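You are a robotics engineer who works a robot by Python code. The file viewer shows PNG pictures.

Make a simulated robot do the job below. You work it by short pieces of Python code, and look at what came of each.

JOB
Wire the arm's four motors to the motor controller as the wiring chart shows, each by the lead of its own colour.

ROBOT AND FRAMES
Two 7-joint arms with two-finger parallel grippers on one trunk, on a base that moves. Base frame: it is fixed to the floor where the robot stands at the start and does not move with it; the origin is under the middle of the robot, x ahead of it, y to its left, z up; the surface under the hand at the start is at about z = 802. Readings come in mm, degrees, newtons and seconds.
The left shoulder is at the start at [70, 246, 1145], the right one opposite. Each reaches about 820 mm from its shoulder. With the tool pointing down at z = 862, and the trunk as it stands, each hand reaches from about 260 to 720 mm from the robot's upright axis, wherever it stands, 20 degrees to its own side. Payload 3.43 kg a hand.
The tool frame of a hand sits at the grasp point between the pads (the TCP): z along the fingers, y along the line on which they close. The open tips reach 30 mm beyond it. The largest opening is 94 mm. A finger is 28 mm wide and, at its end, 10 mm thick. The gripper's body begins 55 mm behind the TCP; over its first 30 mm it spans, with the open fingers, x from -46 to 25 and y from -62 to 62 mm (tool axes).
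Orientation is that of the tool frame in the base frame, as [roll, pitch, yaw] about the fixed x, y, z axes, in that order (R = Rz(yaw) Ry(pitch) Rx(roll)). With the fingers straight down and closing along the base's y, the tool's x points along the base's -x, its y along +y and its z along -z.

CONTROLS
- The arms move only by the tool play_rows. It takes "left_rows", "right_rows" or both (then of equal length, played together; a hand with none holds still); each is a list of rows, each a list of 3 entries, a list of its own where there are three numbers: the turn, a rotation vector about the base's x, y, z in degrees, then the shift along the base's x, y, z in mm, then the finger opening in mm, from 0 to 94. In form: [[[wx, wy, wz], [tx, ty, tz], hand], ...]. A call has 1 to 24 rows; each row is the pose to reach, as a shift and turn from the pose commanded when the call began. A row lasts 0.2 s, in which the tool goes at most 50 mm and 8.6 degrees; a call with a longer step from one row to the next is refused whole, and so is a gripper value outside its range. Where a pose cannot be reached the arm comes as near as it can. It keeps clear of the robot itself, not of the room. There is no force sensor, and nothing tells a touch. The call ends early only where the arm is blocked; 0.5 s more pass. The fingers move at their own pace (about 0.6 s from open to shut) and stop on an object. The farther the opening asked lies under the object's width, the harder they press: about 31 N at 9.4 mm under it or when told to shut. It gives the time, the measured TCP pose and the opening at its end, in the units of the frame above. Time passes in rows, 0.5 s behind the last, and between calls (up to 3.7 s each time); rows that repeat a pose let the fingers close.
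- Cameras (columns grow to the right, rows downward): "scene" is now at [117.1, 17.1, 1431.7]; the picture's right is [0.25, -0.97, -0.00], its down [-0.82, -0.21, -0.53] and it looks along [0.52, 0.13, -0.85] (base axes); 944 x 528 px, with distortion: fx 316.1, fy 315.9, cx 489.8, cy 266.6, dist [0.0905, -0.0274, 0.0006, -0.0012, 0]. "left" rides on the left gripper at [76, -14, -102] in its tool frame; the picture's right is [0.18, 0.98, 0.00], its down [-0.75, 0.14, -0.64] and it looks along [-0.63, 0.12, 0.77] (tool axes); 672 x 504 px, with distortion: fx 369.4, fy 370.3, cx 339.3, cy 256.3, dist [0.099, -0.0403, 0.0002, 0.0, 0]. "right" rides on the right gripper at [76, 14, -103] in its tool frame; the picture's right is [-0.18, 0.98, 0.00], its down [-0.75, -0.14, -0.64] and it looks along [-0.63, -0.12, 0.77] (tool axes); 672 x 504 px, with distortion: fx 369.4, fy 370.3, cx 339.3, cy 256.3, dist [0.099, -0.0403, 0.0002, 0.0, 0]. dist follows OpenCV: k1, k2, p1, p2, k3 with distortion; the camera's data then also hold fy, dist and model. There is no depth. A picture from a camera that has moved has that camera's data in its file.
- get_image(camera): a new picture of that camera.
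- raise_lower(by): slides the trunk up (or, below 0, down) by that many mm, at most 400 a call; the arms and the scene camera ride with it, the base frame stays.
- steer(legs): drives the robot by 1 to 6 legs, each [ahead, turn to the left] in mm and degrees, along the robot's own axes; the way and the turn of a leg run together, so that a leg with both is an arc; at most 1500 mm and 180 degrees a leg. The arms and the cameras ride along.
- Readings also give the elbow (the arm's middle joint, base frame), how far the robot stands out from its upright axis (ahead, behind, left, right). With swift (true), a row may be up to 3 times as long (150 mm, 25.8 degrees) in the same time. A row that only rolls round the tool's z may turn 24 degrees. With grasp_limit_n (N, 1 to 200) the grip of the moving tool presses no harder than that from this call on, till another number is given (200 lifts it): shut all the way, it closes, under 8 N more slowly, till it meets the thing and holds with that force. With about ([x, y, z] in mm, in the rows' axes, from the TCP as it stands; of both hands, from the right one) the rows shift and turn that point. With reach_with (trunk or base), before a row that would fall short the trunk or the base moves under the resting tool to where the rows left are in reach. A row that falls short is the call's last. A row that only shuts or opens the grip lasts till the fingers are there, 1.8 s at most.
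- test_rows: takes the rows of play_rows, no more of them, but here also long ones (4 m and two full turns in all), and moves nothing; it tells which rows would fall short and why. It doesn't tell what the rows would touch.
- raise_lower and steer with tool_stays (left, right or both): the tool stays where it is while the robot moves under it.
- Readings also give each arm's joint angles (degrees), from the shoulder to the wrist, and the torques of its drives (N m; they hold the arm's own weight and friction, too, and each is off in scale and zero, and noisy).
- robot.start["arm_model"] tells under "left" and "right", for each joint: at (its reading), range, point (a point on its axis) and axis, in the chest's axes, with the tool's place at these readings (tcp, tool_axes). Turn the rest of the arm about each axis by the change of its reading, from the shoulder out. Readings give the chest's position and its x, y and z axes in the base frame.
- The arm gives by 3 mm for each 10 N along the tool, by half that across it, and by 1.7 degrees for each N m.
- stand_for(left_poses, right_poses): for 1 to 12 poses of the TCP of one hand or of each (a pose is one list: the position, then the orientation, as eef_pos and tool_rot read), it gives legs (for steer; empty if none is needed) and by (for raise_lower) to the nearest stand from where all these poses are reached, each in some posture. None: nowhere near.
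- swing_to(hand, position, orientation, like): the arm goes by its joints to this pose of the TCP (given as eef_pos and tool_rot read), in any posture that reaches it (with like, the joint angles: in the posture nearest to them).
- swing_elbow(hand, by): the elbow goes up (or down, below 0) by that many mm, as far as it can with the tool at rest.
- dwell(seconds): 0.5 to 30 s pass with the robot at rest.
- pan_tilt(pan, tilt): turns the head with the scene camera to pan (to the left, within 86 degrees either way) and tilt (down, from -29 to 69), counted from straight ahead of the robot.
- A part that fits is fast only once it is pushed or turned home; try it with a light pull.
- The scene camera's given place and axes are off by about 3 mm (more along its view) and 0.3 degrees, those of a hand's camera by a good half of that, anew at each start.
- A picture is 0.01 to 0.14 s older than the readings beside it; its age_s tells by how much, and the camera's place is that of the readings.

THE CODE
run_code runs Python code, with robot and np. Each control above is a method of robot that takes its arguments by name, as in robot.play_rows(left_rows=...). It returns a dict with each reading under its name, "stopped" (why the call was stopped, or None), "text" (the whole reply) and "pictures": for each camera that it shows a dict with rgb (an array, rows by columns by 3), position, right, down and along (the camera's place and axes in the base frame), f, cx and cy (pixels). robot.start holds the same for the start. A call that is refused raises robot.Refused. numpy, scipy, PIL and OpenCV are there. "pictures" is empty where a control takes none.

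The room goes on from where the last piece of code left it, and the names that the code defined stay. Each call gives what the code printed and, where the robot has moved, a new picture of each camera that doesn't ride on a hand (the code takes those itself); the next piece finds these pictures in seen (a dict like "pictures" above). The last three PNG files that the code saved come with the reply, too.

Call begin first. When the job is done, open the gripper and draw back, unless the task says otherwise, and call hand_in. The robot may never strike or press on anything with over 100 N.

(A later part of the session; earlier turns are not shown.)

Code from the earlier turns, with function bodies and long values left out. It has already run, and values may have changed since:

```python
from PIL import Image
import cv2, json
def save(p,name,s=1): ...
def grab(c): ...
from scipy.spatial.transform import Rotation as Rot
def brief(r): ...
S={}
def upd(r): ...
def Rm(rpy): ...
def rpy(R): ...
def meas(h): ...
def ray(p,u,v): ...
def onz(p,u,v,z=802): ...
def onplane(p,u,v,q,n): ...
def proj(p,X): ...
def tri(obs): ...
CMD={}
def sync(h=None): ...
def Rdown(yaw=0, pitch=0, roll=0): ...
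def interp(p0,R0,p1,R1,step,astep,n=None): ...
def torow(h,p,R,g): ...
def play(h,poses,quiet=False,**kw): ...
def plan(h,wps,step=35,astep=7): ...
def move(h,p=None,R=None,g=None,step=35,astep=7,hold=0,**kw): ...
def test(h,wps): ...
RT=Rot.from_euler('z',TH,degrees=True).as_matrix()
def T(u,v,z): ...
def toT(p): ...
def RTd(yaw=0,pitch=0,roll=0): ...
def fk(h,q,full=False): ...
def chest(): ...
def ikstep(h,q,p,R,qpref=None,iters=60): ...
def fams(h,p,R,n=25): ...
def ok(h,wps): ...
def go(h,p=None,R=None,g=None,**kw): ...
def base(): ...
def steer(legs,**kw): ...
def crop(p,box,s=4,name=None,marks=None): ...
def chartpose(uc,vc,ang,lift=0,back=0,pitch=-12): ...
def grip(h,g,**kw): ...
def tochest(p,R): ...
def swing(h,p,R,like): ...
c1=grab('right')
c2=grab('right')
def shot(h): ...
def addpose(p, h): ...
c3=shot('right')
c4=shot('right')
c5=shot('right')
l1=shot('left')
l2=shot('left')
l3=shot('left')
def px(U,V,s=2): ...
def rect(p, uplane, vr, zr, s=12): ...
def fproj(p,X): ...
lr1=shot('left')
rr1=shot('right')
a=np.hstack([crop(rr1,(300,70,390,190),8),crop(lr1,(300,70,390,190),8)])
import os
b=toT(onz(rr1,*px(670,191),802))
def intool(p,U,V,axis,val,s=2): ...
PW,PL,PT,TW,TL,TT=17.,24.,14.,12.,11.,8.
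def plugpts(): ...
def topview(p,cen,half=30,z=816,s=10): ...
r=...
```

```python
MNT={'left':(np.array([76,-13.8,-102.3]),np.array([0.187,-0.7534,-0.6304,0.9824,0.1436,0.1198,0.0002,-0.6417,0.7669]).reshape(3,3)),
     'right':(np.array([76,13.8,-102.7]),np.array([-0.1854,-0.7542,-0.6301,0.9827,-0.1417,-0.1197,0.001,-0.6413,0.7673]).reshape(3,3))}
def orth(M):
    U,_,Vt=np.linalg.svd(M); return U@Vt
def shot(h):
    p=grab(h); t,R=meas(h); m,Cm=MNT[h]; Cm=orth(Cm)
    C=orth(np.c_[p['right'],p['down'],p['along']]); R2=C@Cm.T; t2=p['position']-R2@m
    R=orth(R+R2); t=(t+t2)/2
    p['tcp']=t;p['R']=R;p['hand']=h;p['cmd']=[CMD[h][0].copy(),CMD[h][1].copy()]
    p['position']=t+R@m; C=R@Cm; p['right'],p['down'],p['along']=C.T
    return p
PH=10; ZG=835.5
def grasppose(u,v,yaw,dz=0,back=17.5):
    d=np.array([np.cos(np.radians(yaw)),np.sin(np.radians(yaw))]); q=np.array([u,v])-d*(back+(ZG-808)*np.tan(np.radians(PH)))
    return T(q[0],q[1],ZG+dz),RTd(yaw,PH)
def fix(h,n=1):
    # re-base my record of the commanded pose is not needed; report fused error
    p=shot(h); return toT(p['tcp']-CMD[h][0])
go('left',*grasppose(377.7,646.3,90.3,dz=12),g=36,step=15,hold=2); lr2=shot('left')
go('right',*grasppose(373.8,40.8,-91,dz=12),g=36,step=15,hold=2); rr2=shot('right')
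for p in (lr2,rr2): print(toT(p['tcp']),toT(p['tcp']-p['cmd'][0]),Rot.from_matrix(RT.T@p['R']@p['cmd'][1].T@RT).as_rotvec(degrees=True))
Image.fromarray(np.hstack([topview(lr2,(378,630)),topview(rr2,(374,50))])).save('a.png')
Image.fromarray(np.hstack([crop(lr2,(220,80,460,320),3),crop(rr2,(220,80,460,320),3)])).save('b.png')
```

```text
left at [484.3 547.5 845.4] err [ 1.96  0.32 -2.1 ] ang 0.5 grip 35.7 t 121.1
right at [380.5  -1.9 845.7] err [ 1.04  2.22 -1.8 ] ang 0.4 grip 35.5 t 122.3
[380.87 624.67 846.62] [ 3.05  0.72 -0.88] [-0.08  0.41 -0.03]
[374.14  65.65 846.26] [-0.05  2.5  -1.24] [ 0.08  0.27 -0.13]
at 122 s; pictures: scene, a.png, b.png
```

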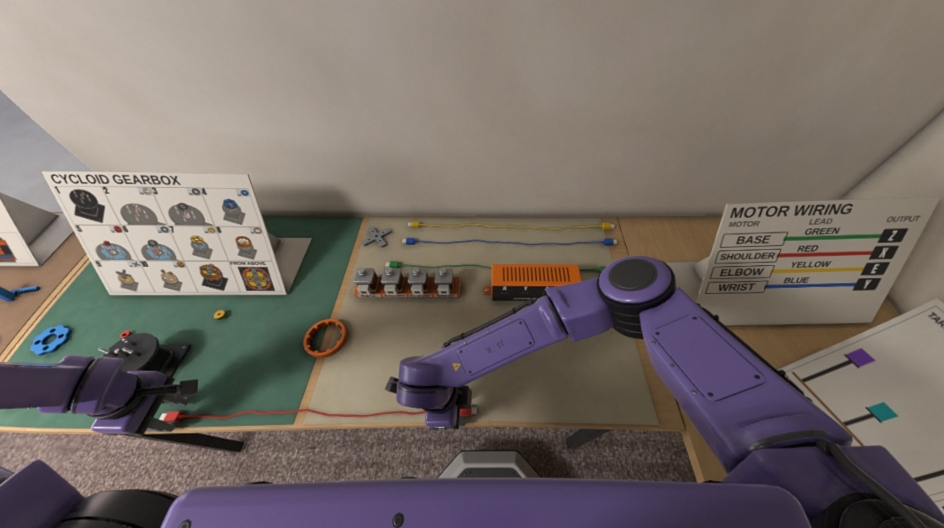

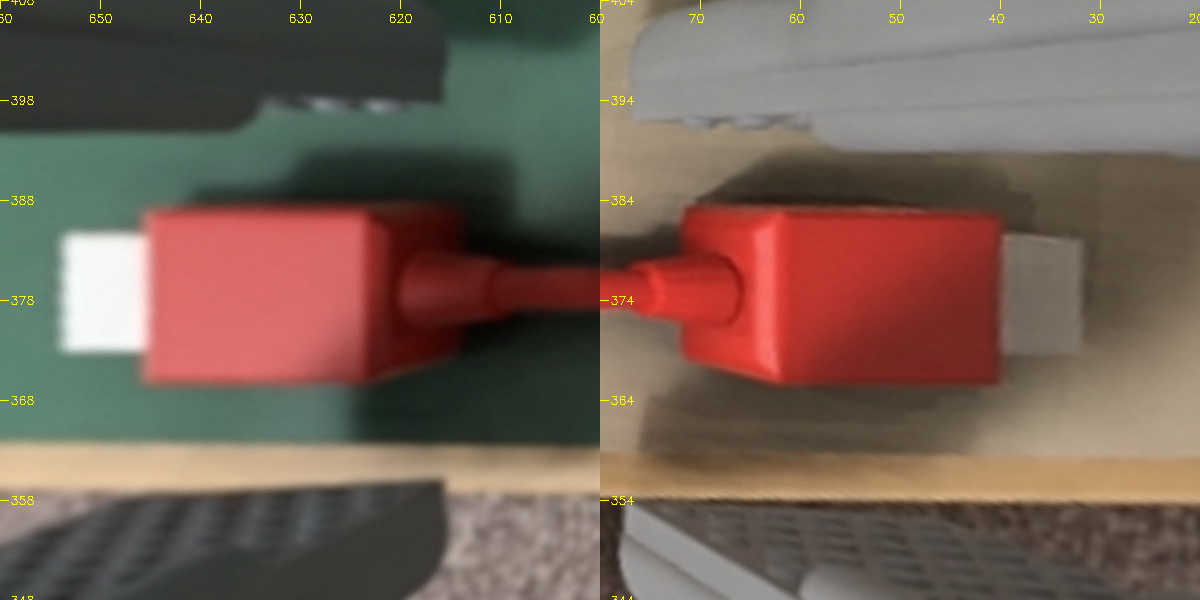

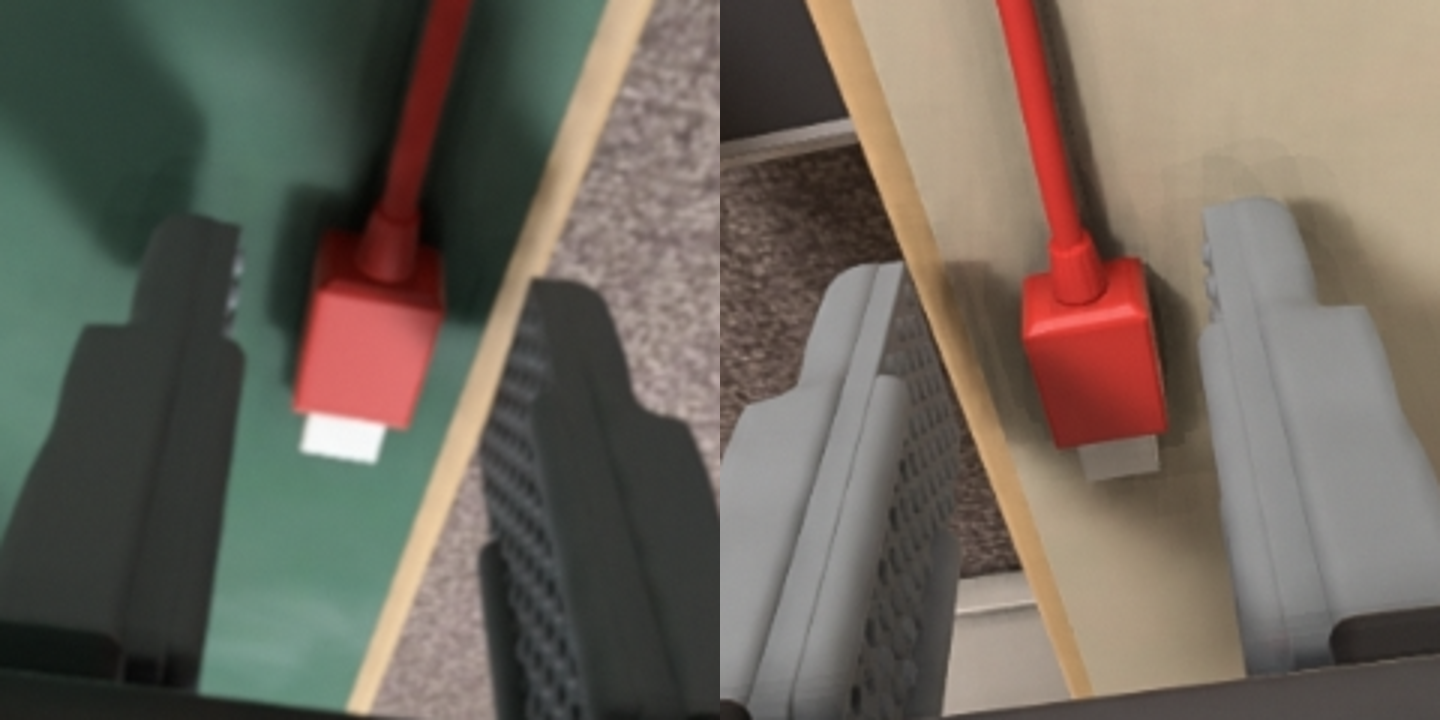

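```python
def corrected(p,P,R):
    dR=p['R']@p['cmd'][1].T
    return P-(p['tcp']-p['cmd'][0]), dR.T@R
G={}
for h,p,(u,v,yaw) in [('left',lr2,(378.5,645.4,90.5)),('right',rr2,(374.3,40.0,-91))]:
    move(h,*corrected(p,*grasppose(u,v,yaw)),g=30,step=6,hold=2)
    a=shot(h); print(toT(a['tcp']),S[h+'_joint torques'])
    grip(h,21); grip(h,0); play(h,[tuple(CMD[h])]*2)
    b=shot(h); G[h]=(a,b); print(toT(b['tcp']))
Image.fromarray(np.vstack([np.hstack([crop(G[h][i],(250,110,430,290),4) for h in('left','right')]) for i in (0,1)])).save('a.png')
```

```text
left at [481.5 547.  836.2] err [ 1.59  1.02 -0.18] ang 0.3 grip 29.4 t 123.1
[378.07 622.86 836.55] [5.85, -12.78, 3.41, -2.17, -0.19, -0.2, 0.07]
left at [481.4 546.6 835.8] err [ 1.49  0.62 -0.58] ang 0.5 grip 20.8 t 123.8
left at [481.4 546.5 835.7] err [ 1.49  0.52 -0.68] ang 0.4 grip 16.0 t 124.4
left at [481.5 546.6 835.7] err [ 1.59  0.62 -0.68] ang 0.3 grip 15.9 t 124.9
[378.16 622.44 836.07]
right at [379.1  -6.3 836.7] err [-0.32  1.16 -0.04] ang 0.7 grip 29.6 t 125.8
[374.6   61.48 835.7 ] [8.24, -1.88, 7.76, 2.62, 0.05, 0.18, -0.02]
right at [379.2  -6.2 836.6] err [-0.22  1.26 -0.14] ang 0.7 grip 20.8 t 126.4
right at [379.8  -5.4 837.3] err [0.38 2.06 0.56] ang 0.7 grip 15.9 t 127.0
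right at [379.8  -5.4 837.4] err [0.38 2.06 0.66] ang 0.7 grip 15.9 t 127.5
[374.93  61.36 837.42]
at 128 s; pictures: scene, a.png
```

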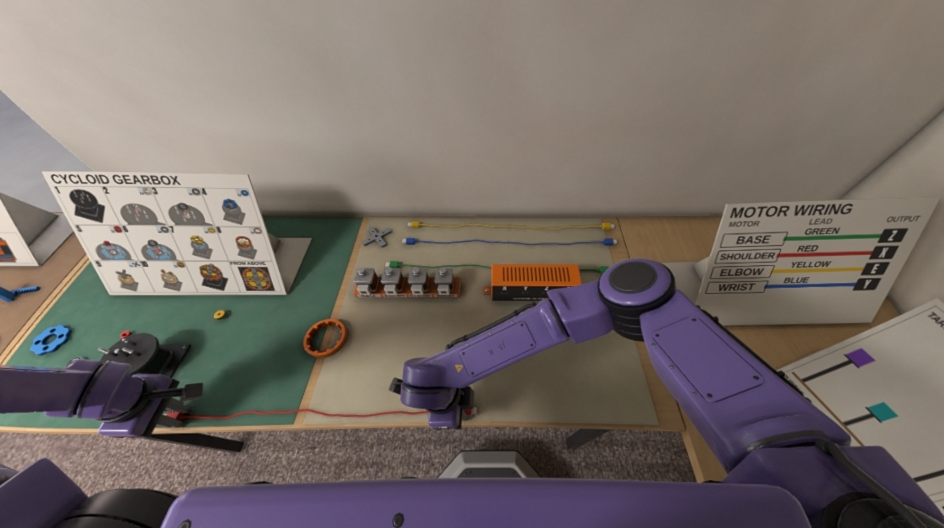

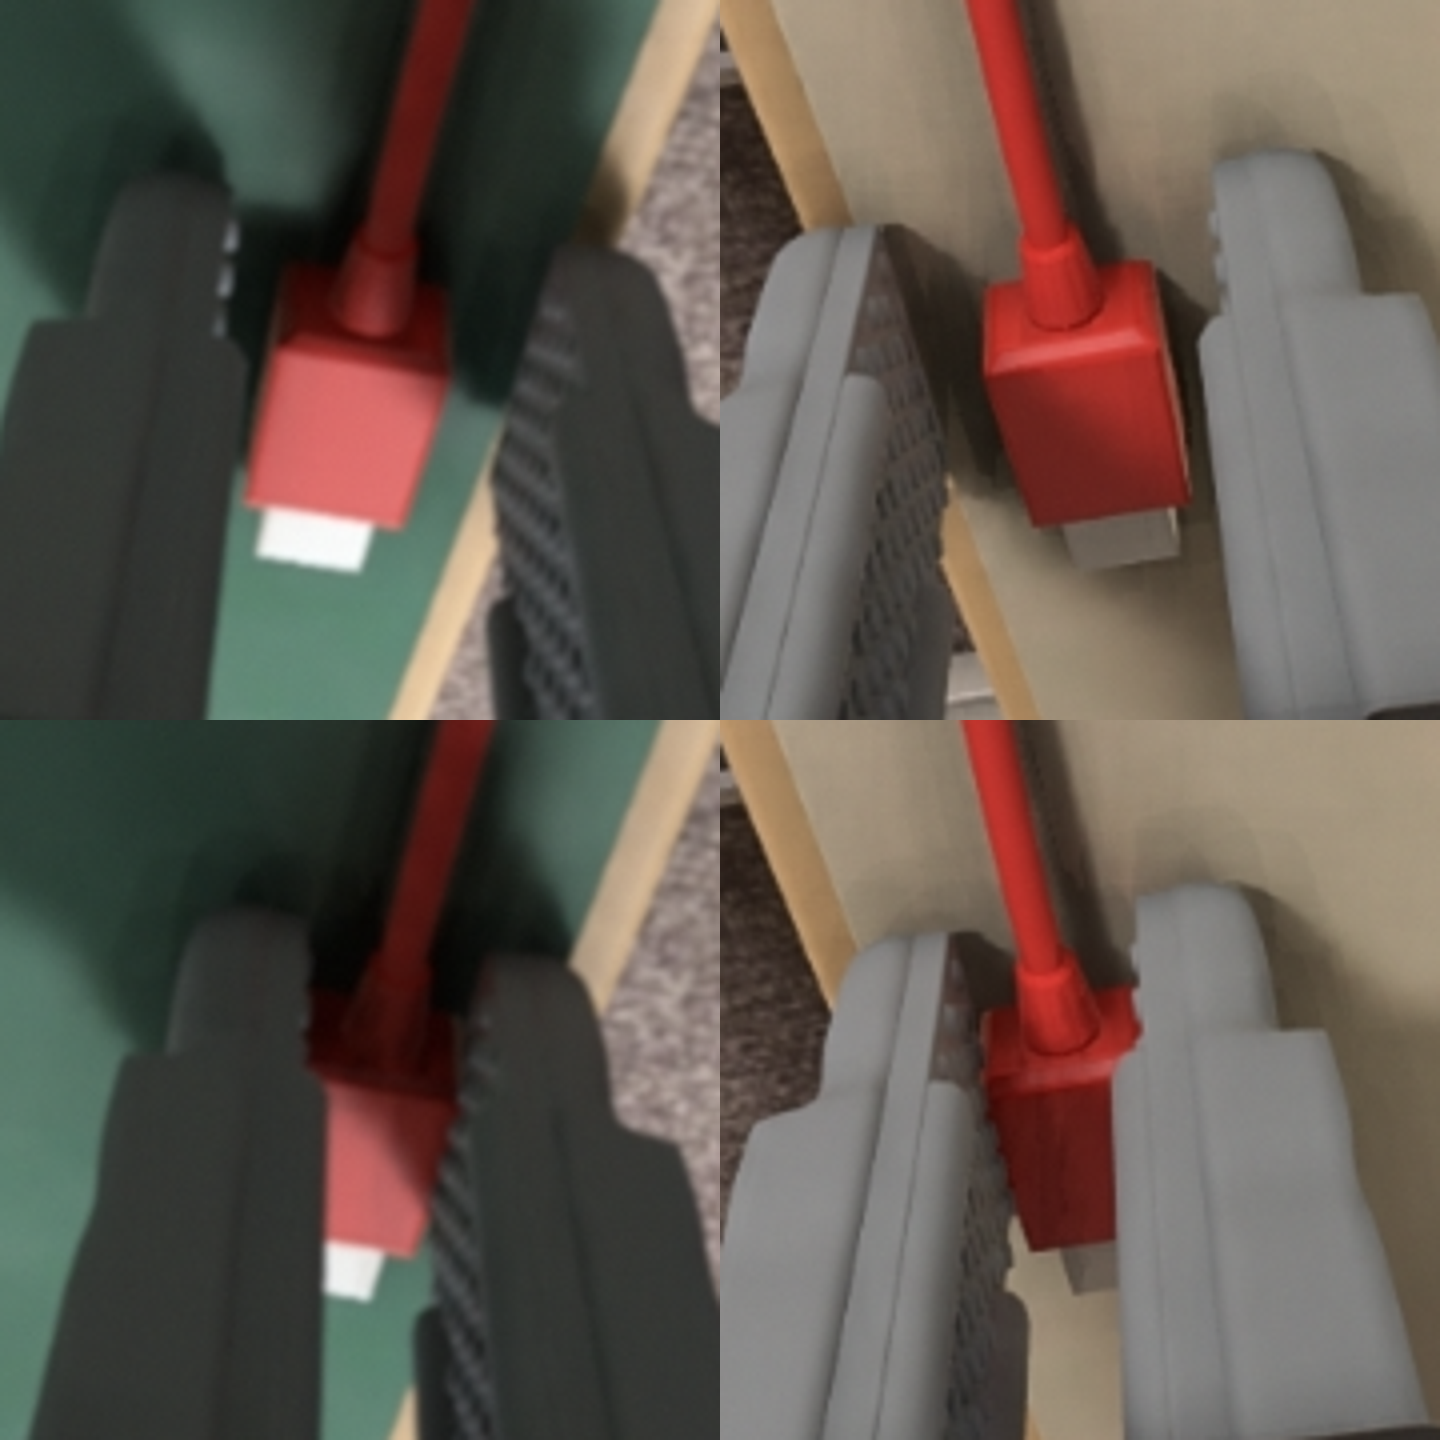

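```python
def plan2(L,Rr,step=30,astep=6):
    out={'left':[],'right':[]}; cur={h:list(CMD[h]) for h in out}
    for wl,wr in zip(L,Rr):
        tg={}
        for h,w in (('left',wl),('right',wr)):
            p,R,g=(list(w or [])+[None]*3)[:3]
            tg[h]=[cur[h][0] if p is None else np.array(p,float),cur[h][1] if R is None else R,cur[h][2] if g is None else g]
        n=max(len(interp(cur[h][0],cur[h][1],tg[h][0],tg[h][1],step,astep)) for h in out)
        for h in out:
            out[h]+=[(a,b,tg[h][2]) for a,b in interp(cur[h][0],cur[h][1],tg[h][0],tg[h][1],step,astep,n)]
        cur=tg
    return out
def ok2(L,Rr):
    rows={}
    for h,W in(('left',L),('right',Rr)):
        cur=list(CMD[h]); rows[h+'_rows']=[]
        for w in W:
            p,R,g=(list(w or [])+[None]*3)[:3]
            cur=[cur[0] if p is None else np.array(p,float),cur[1] if R is None else R,cur[2]]
            rows[h+'_rows'].append(torow(h,*cur))
    r=robot.test_rows(**rows); good='every row is in reach' in r['text']
    if not good: print(r['text'])
    return good
def move2(L,Rr,step=30,astep=6,hold=0,check=True):
    if check and not ok2(L,Rr): raise RuntimeError('not reachable')
    P=plan2(L,Rr,step,astep)
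    for h in P: P[h]+=[P[h][-1]]*hold
    for i in range(0,len(P['left']),24):
        r=upd(robot.play_rows(**{h+'_rows':[torow(h,*q) for q in P[h][i:i+24]] for h in P}))
        bad=bool(r['stopped'])
        for h in P:
            q=P[h][i:i+24][-1]; CMD[h]=[np.array(q[0]),q[1],q[2]]
            if np.linalg.norm(meas(h)[0]-q[0])>12: bad=True
        if bad: print(r['text']); sync(); raise RuntimeError('stopped')
    for h in P: print(h,toT(meas(h)[0]),S[h+'_grip_width'],S[h+'_joint angles'])
L=[(T(380,612,900),RTd(90,PH)),(T(420,500,1010),RTd(65,PH)),(T(470,300,1050),RTd(20,PH)),(T(500,245,1040),RTd(0,PH))]
Rr=[(T(376,70,900),RTd(-90,PH)),(T(420,30,1010),RTd(-65,PH)),(T(470,-40,1050),RTd(-20,PH)),(T(500,-40,1040),RTd(0,PH))]
print(ok2(L,Rr))
move2(L[:2],Rr[:2],step=20)
```

```text
True
left [ 421.67  498.04 1008.9 ] 15.9 [168.5, 28.5, -41.2, 129.7, 121.9, 23.3, -119.8]
right [ 419.69   31.32 1009.7 ] 15.9 [96.0, 7.9, 77.1, 115.5, 56.4, 104.2, -40.8]
at 131 s; pictures: scene
```

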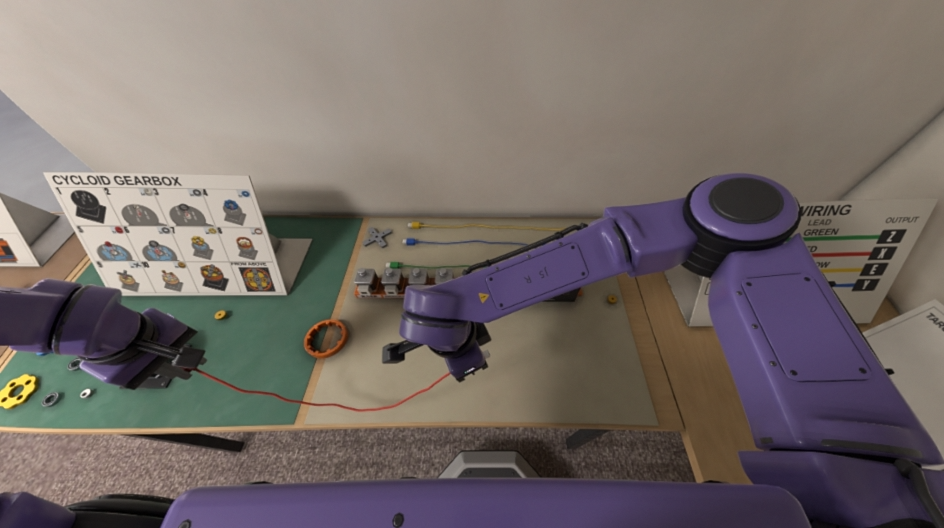

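```python
move2(L[2:],Rr[2:],step=22)
move2([(T(530,245,940),RTd(0,PH)),(T(570,245,877),RTd(0,PH))],[(T(530,-40,940),RTd(0,PH)),(T(570,-40,877),RTd(0,PH))],step=18,hold=3)
la=shot('left'); ra=shot('right'); save(la,'a.png',2); save(ra,'b.png',2)
```

```text
left [ 502.29  245.33 1039.1 ] 15.9 [161.0, 15.9, 3.9, 137.0, 124.2, 24.4, -142.7]
right [ 499.85  -39.81 1041.6 ] 15.9 [107.1, 28.3, 70.9, 122.4, 61.6, 87.7, -112.3]
left [573.84 245.8  875.5 ] 15.9 [123.2, 2.4, 1.1, 111.3, 132.9, 3.3, -136.1]
right [571.18 -39.27 875.3 ] 15.9 [88.7, 19.7, 60.8, 98.7, 53.1, 70.9, -113.1]
at 137 s; pictures: scene, a.png, b.png
```

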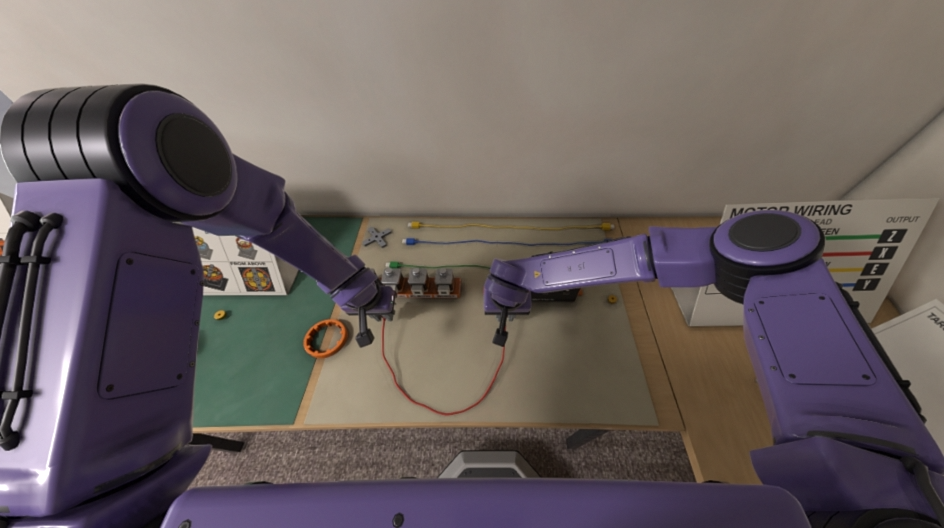

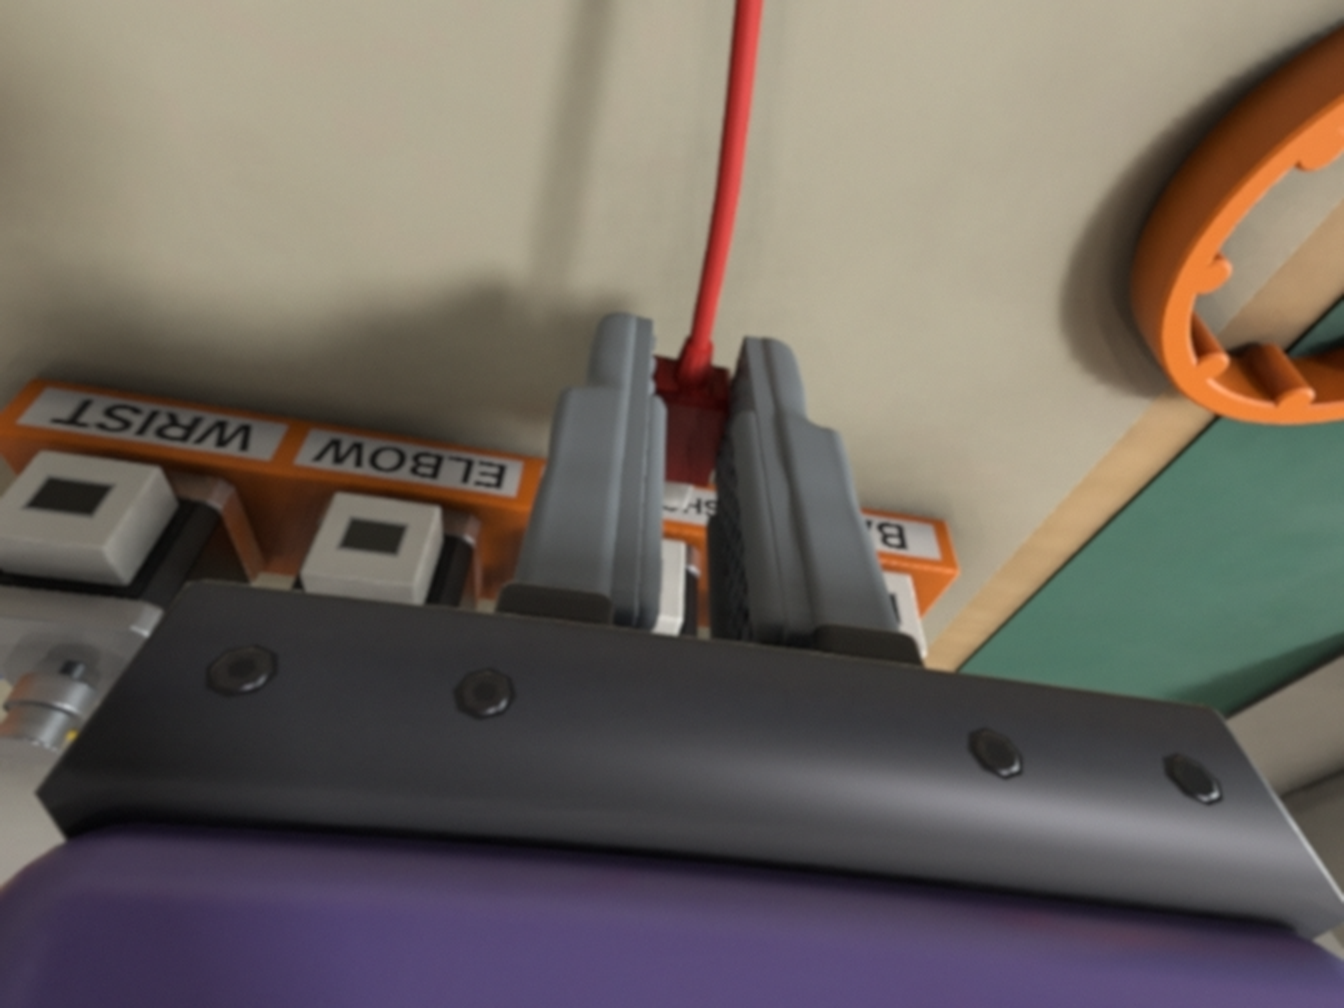

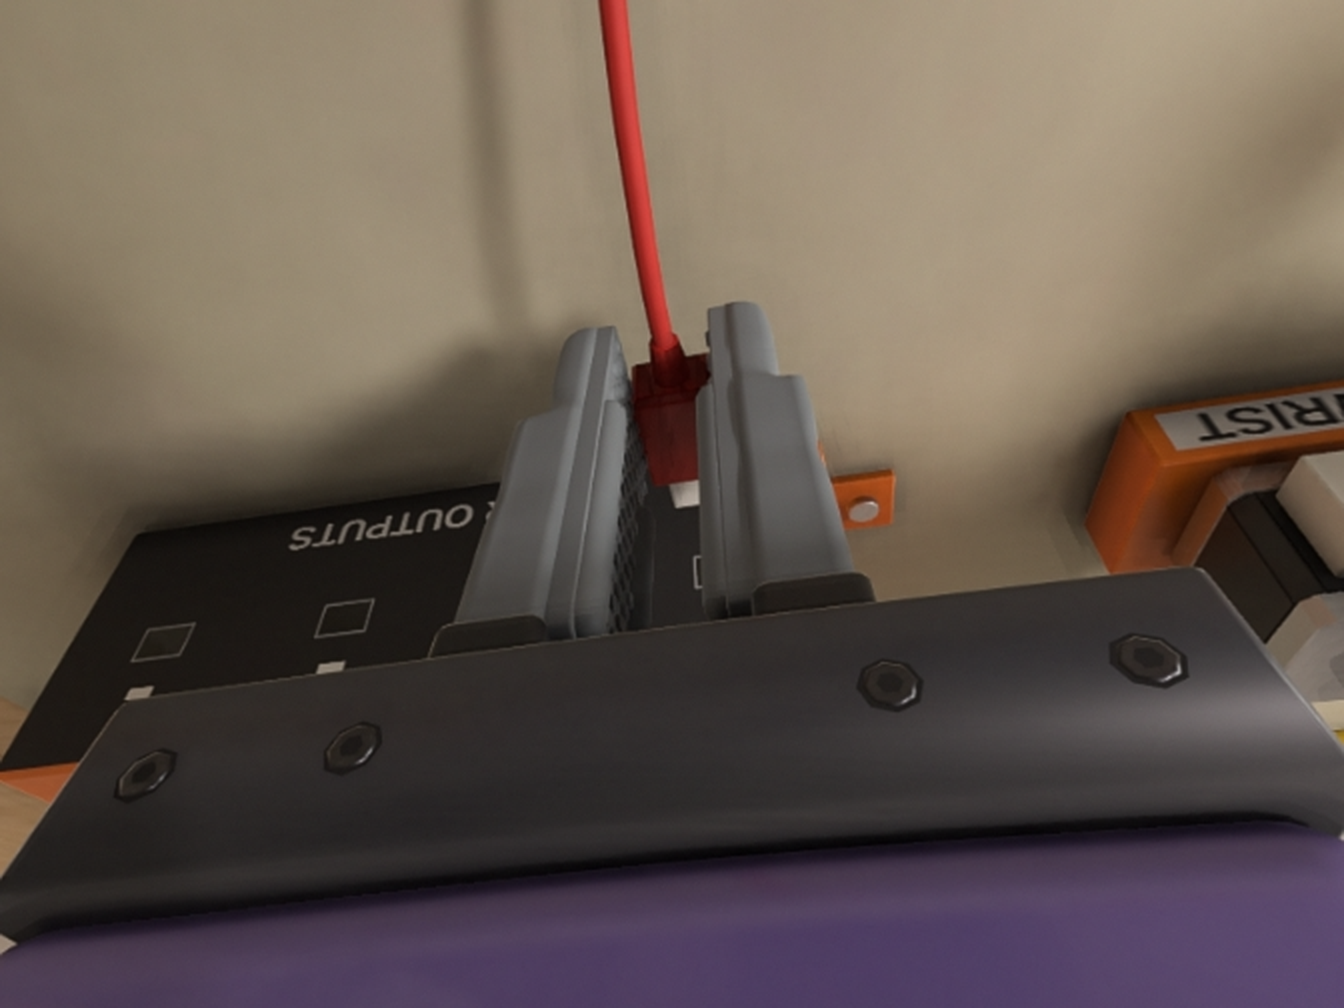

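```python
r=upd(robot.swing_elbow(hand='left',by=-90)); print(S['left_joint angles'],toT(meas('left')[0]),toT(CMD['left'][0]))
la2=shot('left')
a=rect(c1,634.5,(-230,-5),(798,885),6); b=rect(c3,634.5,(-230,-5),(798,885),6)
Image.fromarray(np.vstack([a,b])).save('a.png')
rows=[rect(p,648,(60,355),(798,870),5) for p in (c4,l1,l2,l3)]
Image.fromarray(np.vstack(rows)).save('b.png')
print('label corners',toT(tri([(l1,*px(734,371)),(l3,*px(684,374))])[0]),toT(tri([(l2,*px(510,348)),(c4,*px(757,342)),(la,*px(310,429))])[0]),toT(tri([(l1,*px(303,294)),(c4,*px(740,346)),(la,*px(288,424))])[0]))
```

```text
[108.2, 46.2, 35.0, 111.4, 61.3, 49.7, -123.6] [574.34 245.28 876.6 ] [570. 245. 877.]
label corners [646.75 274.84 809.93] [653.55 148.2  803.16] [652.07 142.   804.01]
at 140 s; pictures: scene, a.png, b.png
```

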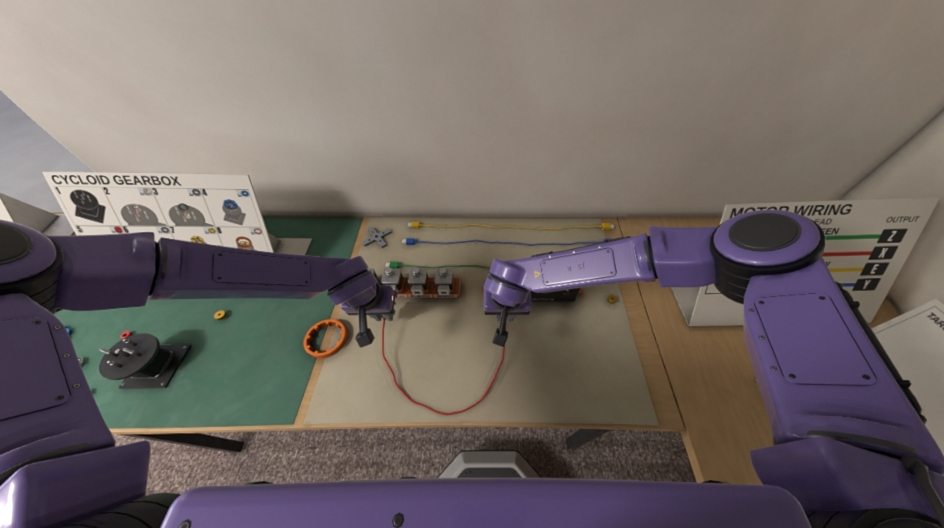

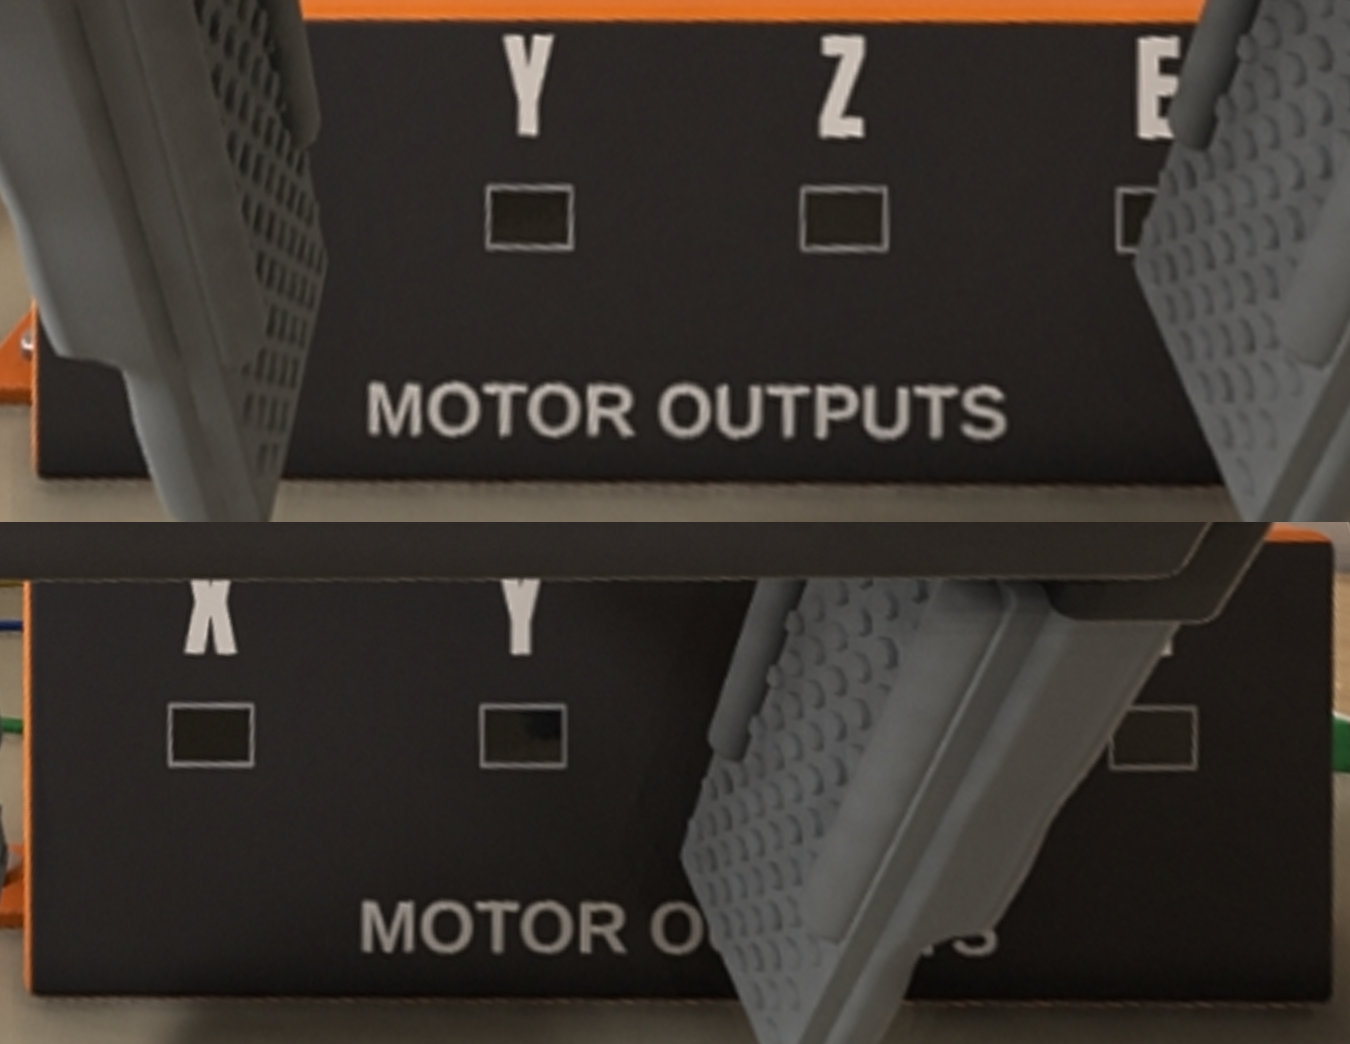

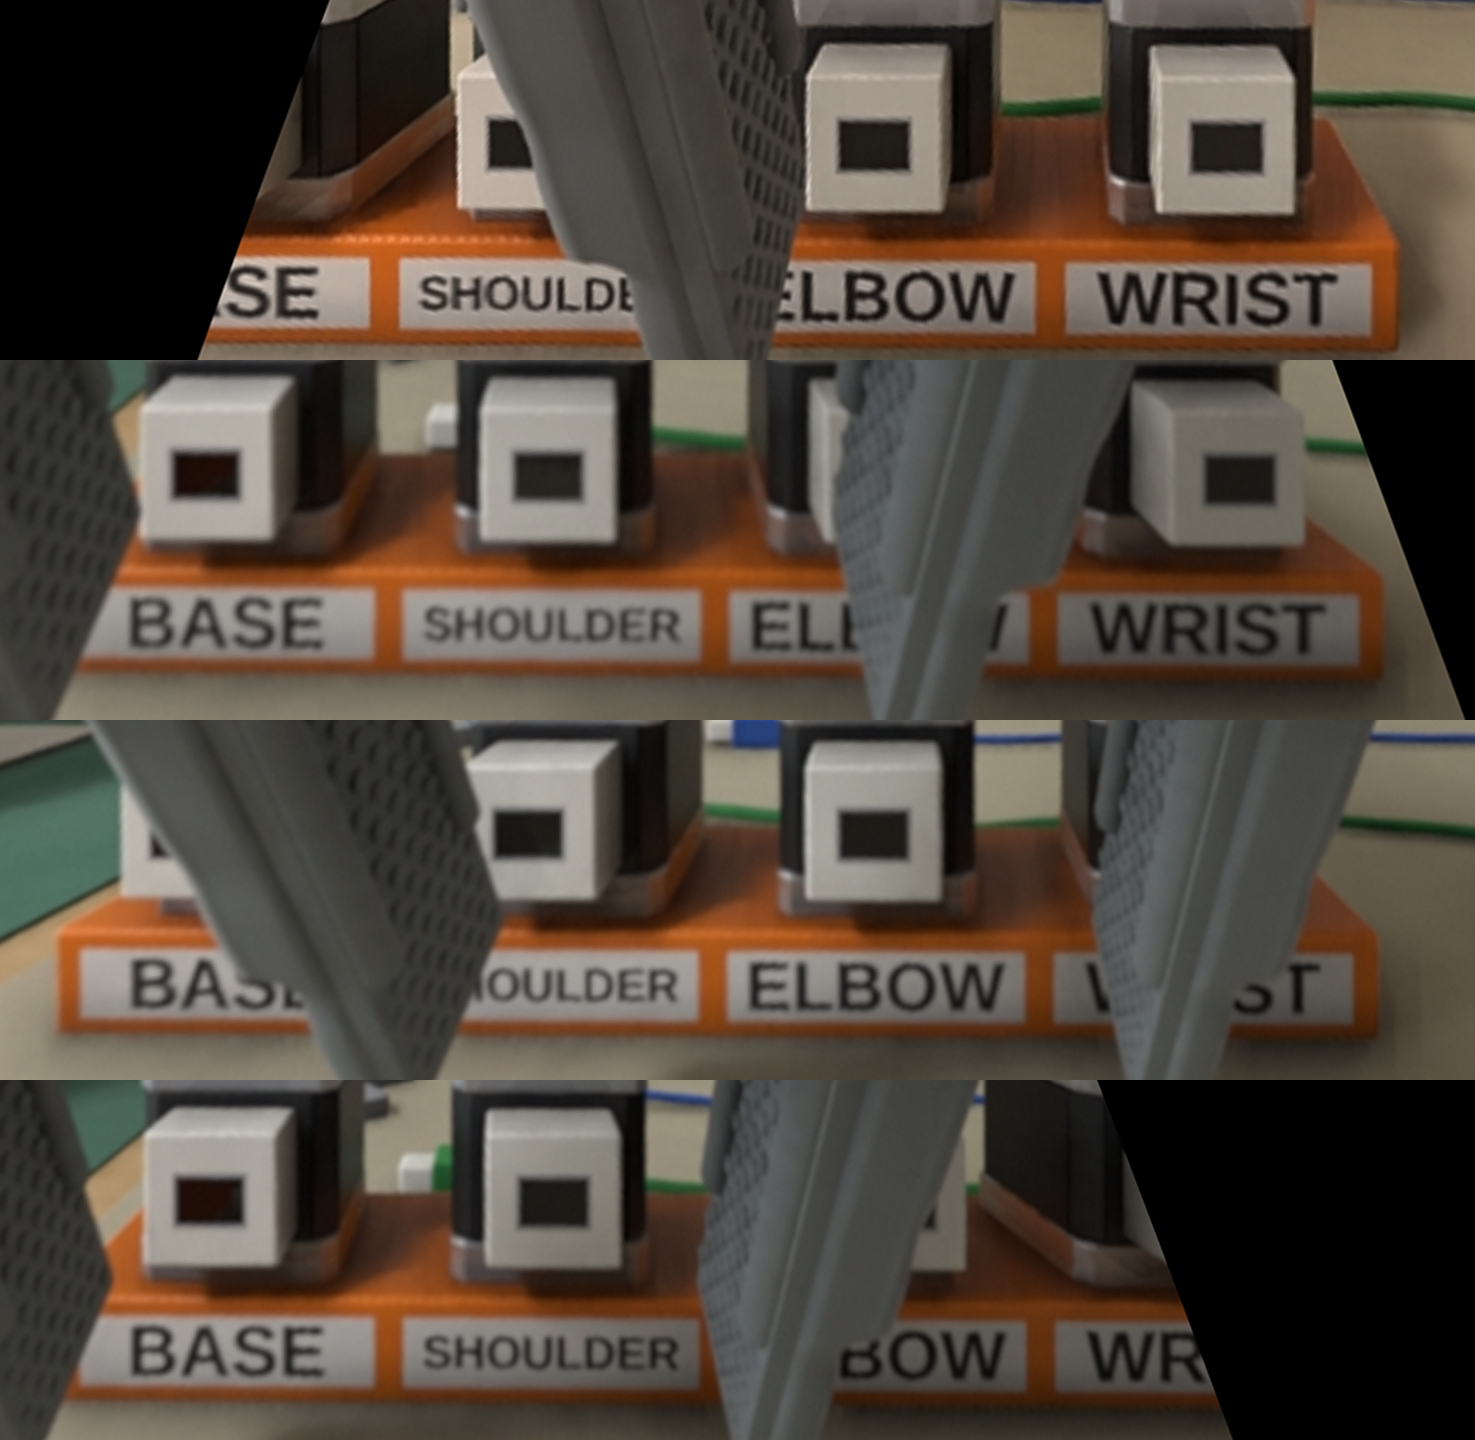

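```python
from scipy.optimize import least_squares
SC=5
def gray(a): return cv2.cvtColor(a,cv2.COLOR_RGB2GRAY).astype(np.float32)
def patch(p,X,w,h,s=SC):
    nv=int(round(w*s))|1; nz=int(round(h*s))|1
    V,Z=np.meshgrid(X[1]-(np.arange(nv)-nv//2)/s,X[2]-(np.arange(nz)-nz//2)/s)
    P=np.c_[np.full(V.size,X[0]),V.ravel(),Z.ravel()]@RT.T
    uv=fproj(p,P).reshape(*V.shape,2).astype(np.float32)
    if 'g' not in p: p['g']=gray(p['rgb'])
    return cv2.remap(p['g'],uv[...,0],uv[...,1],cv2.INTER_CUBIC),uv
def synth(kind):
    w,h=(19,15) if kind=='c' else (21,17); s=SC*4
    nv=(int(w*SC)|1)*4; nz=(int(h*SC)|1)*4
    V,Z=np.meshgrid((np.arange(nv)-(nv-1)/2)/s,(np.arange(nz)-(nz-1)/2)/s)
    bg,fr,ins=(40,150,32) if kind=='c' else (170,105,32)
    a=np.full(V.shape,bg,np.float32); a[(abs(V)<7.3)&(abs(Z)<5.4)]=fr; a[(abs(V)<6.6)&(abs(Z)<4.7)]=ins
    a=cv2.GaussianBlur(a,(0,0),0.3*s); return cv2.resize(a,(nv//4,nz//4),interpolation=cv2.INTER_AREA)
LM={}
for i,n in enumerate('XYZE'): LM[n]=dict(X=np.array([634.5,-40-52.3*i,849]),t=synth('c'),grp='c',k=i)
for i,n in enumerate(['BASE','SHOULDER','ELBOW','WRIST']): LM[n]=dict(X=np.array([636.,310-66*i,850]),t=synth('m'),grp='m',k=i)
def addlm(n,p,X,w,h,grp): LM[n]=dict(X=np.array(X,float),t=patch(p,X,w,h)[0],grp=grp)
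for n,x in dict(MO=425,TO=520,RO=650,UT=765,PU=860,TS=955).items(): addlm('t'+n,c1,[634.5,-5-x/6,816.7],20,14,'cp')
addlm('lY',c1,[634.5,-5-528/6,866],13,13,'cp'); addlm('lZ',c1,[634.5,-5-842/6,866],13,13,'cp'); addlm('lX',c3,[634.5,-5-211/6,867],13,12,'cp')
addlm('lE',c2,[634.5,-197,867],13,12,'cp')
for n,(p,x,y) in dict(BA=(l1,175,265),SE=(l1,320,265),SH=(l1,460,265),UL=(l1,555,265),ER=(l1,650,265),EL=(l2,785,267),BO=(l2,880,267),OW=(l2,970,268),WR=(l1,1125,268),IS=(l1,1215,268),ST=(l1,1300,268)).items():
    addlm('m'+n,p,[648,355-x/5,870-y/5],26,18,'mp')
def match(p,n,sr=7,thr=0.8):
    L=LM[n]; t=L['t']; h,w=t.shape
    c=fproj(p,T(*L['X']))[0]
    if not(8<c[0]<664 and 8<c[1]<345) or np.dot(T(*L['X'])-p['position'],p['along'])<40: return None
    a,uv=patch(p,L['X'],w/SC+2*sr,h/SC+2*sr)
    m=cv2.matchTemplate(a,t,cv2.TM_CCOEFF_NORMED); iy,ix=np.unravel_index(m.argmax(),m.shape)
    if m[iy,ix]<thr or not(0<iy<m.shape[0]-1 and 0<ix<m.shape[1]-1): return None
    dx=.5*(m[iy,ix-1]-m[iy,ix+1])/(m[iy,ix-1]-2*m[iy,ix]+m[iy,ix+1]); dy=.5*(m[iy-1,ix]-m[iy+1,ix])/(m[iy-1,ix]-2*m[iy,ix]+m[iy+1,ix])
    X=L['X']+[0,-(ix+dx-(m.shape[1]-1)/2)/SC,-(iy+dy-(m.shape[0]-1)/2)/SC]
    return fproj(p,T(*X))[0],float(m[iy,ix]),X-L['X']
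for p in (c1,c2,c3,c4,c5): p['hand']='right'
IM=dict(c1=c1,c2=c2,c3=c3,c4=c4,c5=c5,l1=l1,l2=l2,l3=l3,la=la,la2=la2,ra=ra)
for k,p in IM.items():
    ms={n:match(p,n,9) for n in LM}; p['obs']={n:m for n,m in ms.items() if m}
    print(k,' '.join('%s:%.2f(%.1f,%.1f)'%(n,m[1],m[2][1],m[2][2]) for n,m in p['obs'].items()))
```

```text
c1 Y:0.95(-0.9,-0.2) Z:0.96(-1.0,-0.4) tMO:1.00(0.0,-0.0) tTO:1.00(0.0,-0.0) tRO:1.00(0.0,-0.0) tUT:1.00(0.0,-0.0) tPU:1.00(0.0,-0.0) tTS:1.00(-0.0,-0.0) lY:1.00(-0.0,0.0) lZ:1.00(-0.0,0.0) lE:0.93(-0.9,-0.3)
c2 Z:0.98(0.2,-0.3) E:0.97(-0.4,-0.5) tMO:0.85(1.3,-0.2) tUT:0.98(1.1,-0.1) tPU:0.98(1.1,-0.1) tTS:0.98(1.0,-0.1) lZ:0.99(1.1,0.2) lE:1.00(-0.0,-0.0)
c3 X:0.94(-0.1,0.6) Y:0.93(0.2,0.4) tMO:0.99(1.2,0.7) tTO:0.99(1.2,0.8) tRO:0.95(1.3,0.8) lY:1.00(1.2,0.4) lX:1.00(-0.0,0.0)
c4 X:0.92(-2.4,-2.4) ELBOW:0.99(0.3,-3.0) WRIST:0.99(-0.2,-3.4) tMO:0.97(-1.4,-2.7) tTO:0.98(-1.7,-2.7) lX:0.99(-2.0,-2.8) mSE:0.95(1.1,-5.8) mSH:0.93(0.6,-5.8) mUL:0.89(0.2,-5.9) mBO:0.94(-1.5,-6.0) mOW:0.95(-1.9,-6.0) mWR:0.96(-1.7,-6.0) mIS:0.95(-2.0,-5.9) mST:0.96(-2.3,-6.0)
c5 X:0.93(-2.4,-0.9) WRIST:0.99(0.4,-2.0) tMO:0.98(-1.4,-1.2) lX:0.97(-2.0,-1.2) mER:0.89(1.0,-4.7) mWR:0.96(-1.0,-4.6) mIS:0.95(-1.3,-4.5) mST:0.95(-1.6,-4.6)
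l1 BASE:0.96(-0.8,2.9) SHOULDER:0.97(0.7,2.6) WRIST:0.98(2.7,2.0) mBA:1.00(-0.0,-0.0) mSE:1.00(0.0,-0.0) mSH:1.00(0.0,-0.0) mUL:1.00(0.0,-0.0) mER:1.00(-0.0,-0.0) mEL:0.98(-0.5,-0.0) mWR:1.00(-0.0,-0.0) mIS:1.00(-0.0,-0.0) mST:1.00(-0.0,-0.0)
l2 SHOULDER:0.86(-0.3,2.4) ELBOW:0.96(1.9,2.2) mBA:0.95(-0.3,-0.2) mUL:0.97(0.2,-0.1) mER:0.99(0.3,-0.0) mEL:1.00(0.0,-0.0) mBO:1.00(0.0,-0.0) mOW:1.00(0.0,-0.0) mST:0.89(1.1,0.2)
l3 BASE:0.96(-0.9,1.1) SHOULDER:0.96(1.0,0.7) mBA:0.99(-0.2,-1.6) mSE:0.98(-0.1,-1.6) mSH:0.98(0.1,-1.6) mUL:0.97(0.1,-1.6) mER:0.94(0.2,-1.6) mBO:0.84(-0.2,-1.7) mOW:0.97(-0.3,-1.7) mWR:0.98(0.6,-1.6)
la ELBOW:0.98(3.5,2.3) WRIST:0.96(4.9,1.9) mEL:0.93(0.9,-0.5) mBO:0.98(0.8,-0.5) mOW:0.97(0.7,-0.4) mWR:0.99(1.6,-0.4) mIS:0.99(1.6,-0.4) mST:0.99(1.7,-0.4)
la2 ELBOW:0.97(2.7,3.8) WRIST:0.97(4.3,3.5) mEL:0.93(-0.1,1.2) mBO:0.98(-0.0,1.2) mOW:0.97(-0.0,1.2) mWR:0.99(1.0,1.3) mIS:0.99(1.1,1.3) mST:0.99(1.3,1.3)
ra Z:0.95(-0.7,0.0) E:0.86(-1.3,-0.3) tUT:0.98(0.5,0.6) tPU:0.98(0.5,0.5) tTS:0.98(0.5,0.5) mIS:0.85(0.7,-3.4) mST:0.97(0.7,-3.4)
at 140 s; pictures: none, as the robot has not moved
```

```python
def camwith(p,dm,dp):
    # dm: mount error (camera axes; mm,deg), dp: pose error (T axes; mm, deg about the camera)
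    C=np.c_[p['right'],p['down'],p['along']]; C=orth(C)
    q={k:p[k] for k in('f','fy','cx','cy','dist','rgb')}
    q['position']=np.array(p['position'])+C@dm[:3]+RT@dp[:3]
    C2=Rot.from_rotvec(RT@dp[3:],degrees=True).as_matrix()@C@Rot.from_rotvec(dm[3:6],degrees=True).as_matrix()
    q['right'],q['down'],q['along']=C2.T
    if 'g' in p: q['g']=p['g']
    return q
PN=[n for n in LM if LM[n]['grp'] in('cp','mp')]
def structure(x):
    uc,vc,zc,yc,pc_,um,vm,zm,ym,pm,du=x[:11]; X={}
    def put(u0,v0,yaw,d,v,z):
        a=np.radians(yaw); return np.array([u0+d*np.cos(a)-v*np.sin(a),v0+d*np.sin(a)+v*np.cos(a),z])
    for n,L in LM.items():
        if L['grp']=='c': X[n]=put(uc,vc,yc,0,(1.5-L['k'])*pc_,zc)
        elif L['grp']=='m': X[n]=put(um,vm,ym,0,(1.5-L['k'])*pm,zm)
        else:
            i=11+2*PN.index(n)
            X[n]=put(uc,vc,yc,0,x[i],zc+x[i+1]) if L['grp']=='cp' else put(um,vm,ym,du,x[i],zm+x[i+1])
    return X
xs0=[634.5,-118.5,849,0,52.3,636,211,850,0,66,12]
for n in PN: xs0+=[LM[n]['X'][1]-(-118.5 if LM[n]['grp']=='cp' else 211),LM[n]['X'][2]-849.5]
def bundle(IM,xs0):
    keys=list(IM); ns=len(xs0)
    def res(x):
        X=structure(x); M={'left':x[ns:ns+6],'right':x[ns+6:ns+12]}; out=[]
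        for h in M: out+=[M[h][:3]/2.0,M[h][3:]/0.2]
        for i,k in enumerate(keys):
            p=IM[k]; dp=x[ns+12+6*i:ns+18+6*i]; out+=[dp[:3]/0.9,dp[3:]/0.15]
            ob=[n for n,m in p['obs'].items() if m[1]>0.9]
            if not ob: continue
            q=camwith(p,M[p['hand']],dp)
            out.append(((fproj(q,np.array([X[n] for n in ob])@RT.T)-np.array([p['obs'][n][0] for n in ob]))/0.12).ravel())
        return np.concatenate(out)
    s=least_squares(res,np.r_[xs0,np.zeros(12+6*len(keys))],loss='soft_l1',f_scale=2)
    cov=np.linalg.pinv(s.jac.T@s.jac); sd=np.sqrt(np.diag(cov))
    print('struct',s.x[:11],'\nsd',sd[:11]); print('mount L',s.x[ns:ns+6],'R',s.x[ns+6:ns+12]); print('rms',np.sqrt(np.mean(s.fun**2)))
    for i,k in enumerate(keys): print(k,s.x[ns+12+6*i:ns+18+6*i])
    return s.x[:ns],{'left':s.x[ns:ns+6],'right':s.x[ns+6:ns+12]}
XS,ME=bundle(IM,np.array(xs0))
```

```text
struct [ 635.43 -118.07  849.15   -0.42   51.85  638.4   211.77  848.65   -0.38
   66.02   10.13] 
sd [1.5  1.73 1.42 0.21 0.21 1.57 1.56 1.36 0.13 0.36 0.18]
mount L [-0.21 -2.06 -1.06  0.01  0.01 -0.04] R [ 1.04  1.22  2.29  0.12 -0.04 -0.06]
rms 0.47451473738742156
c1 [-0.02  0.37 -0.31  0.04 -0.01  0.09]
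c2 [ 0.88 -0.05 -0.47  0.05  0.06  0.05]
c3 [-1.09 -0.39 -0.19  0.01  0.06 -0.08]
c4 [ 0.12  0.25  1.14 -0.08 -0.11  0.03]
c5 [ 0.65 -0.08 -0.03 -0.04 -0.02 -0.02]
l1 [ 0.55  0.55 -0.31 -0.06  0.07 -0.  ]
l2 [-0.26 -0.38 -0.35 -0.02 -0.04 -0.09]
l3 [-0.19  0.76  1.44 -0.08  0.03 -0.02]
la [-0.13 -1.24  0.14  0.1  -0.07  0.07]
la2 [-0.49  0.05 -0.78  0.07  0.01  0.  ]
ra [-0.04  0.02  0.12 -0.03  0.1  -0.08]
at 140 s; pictures: none, as the robot has not moved
```

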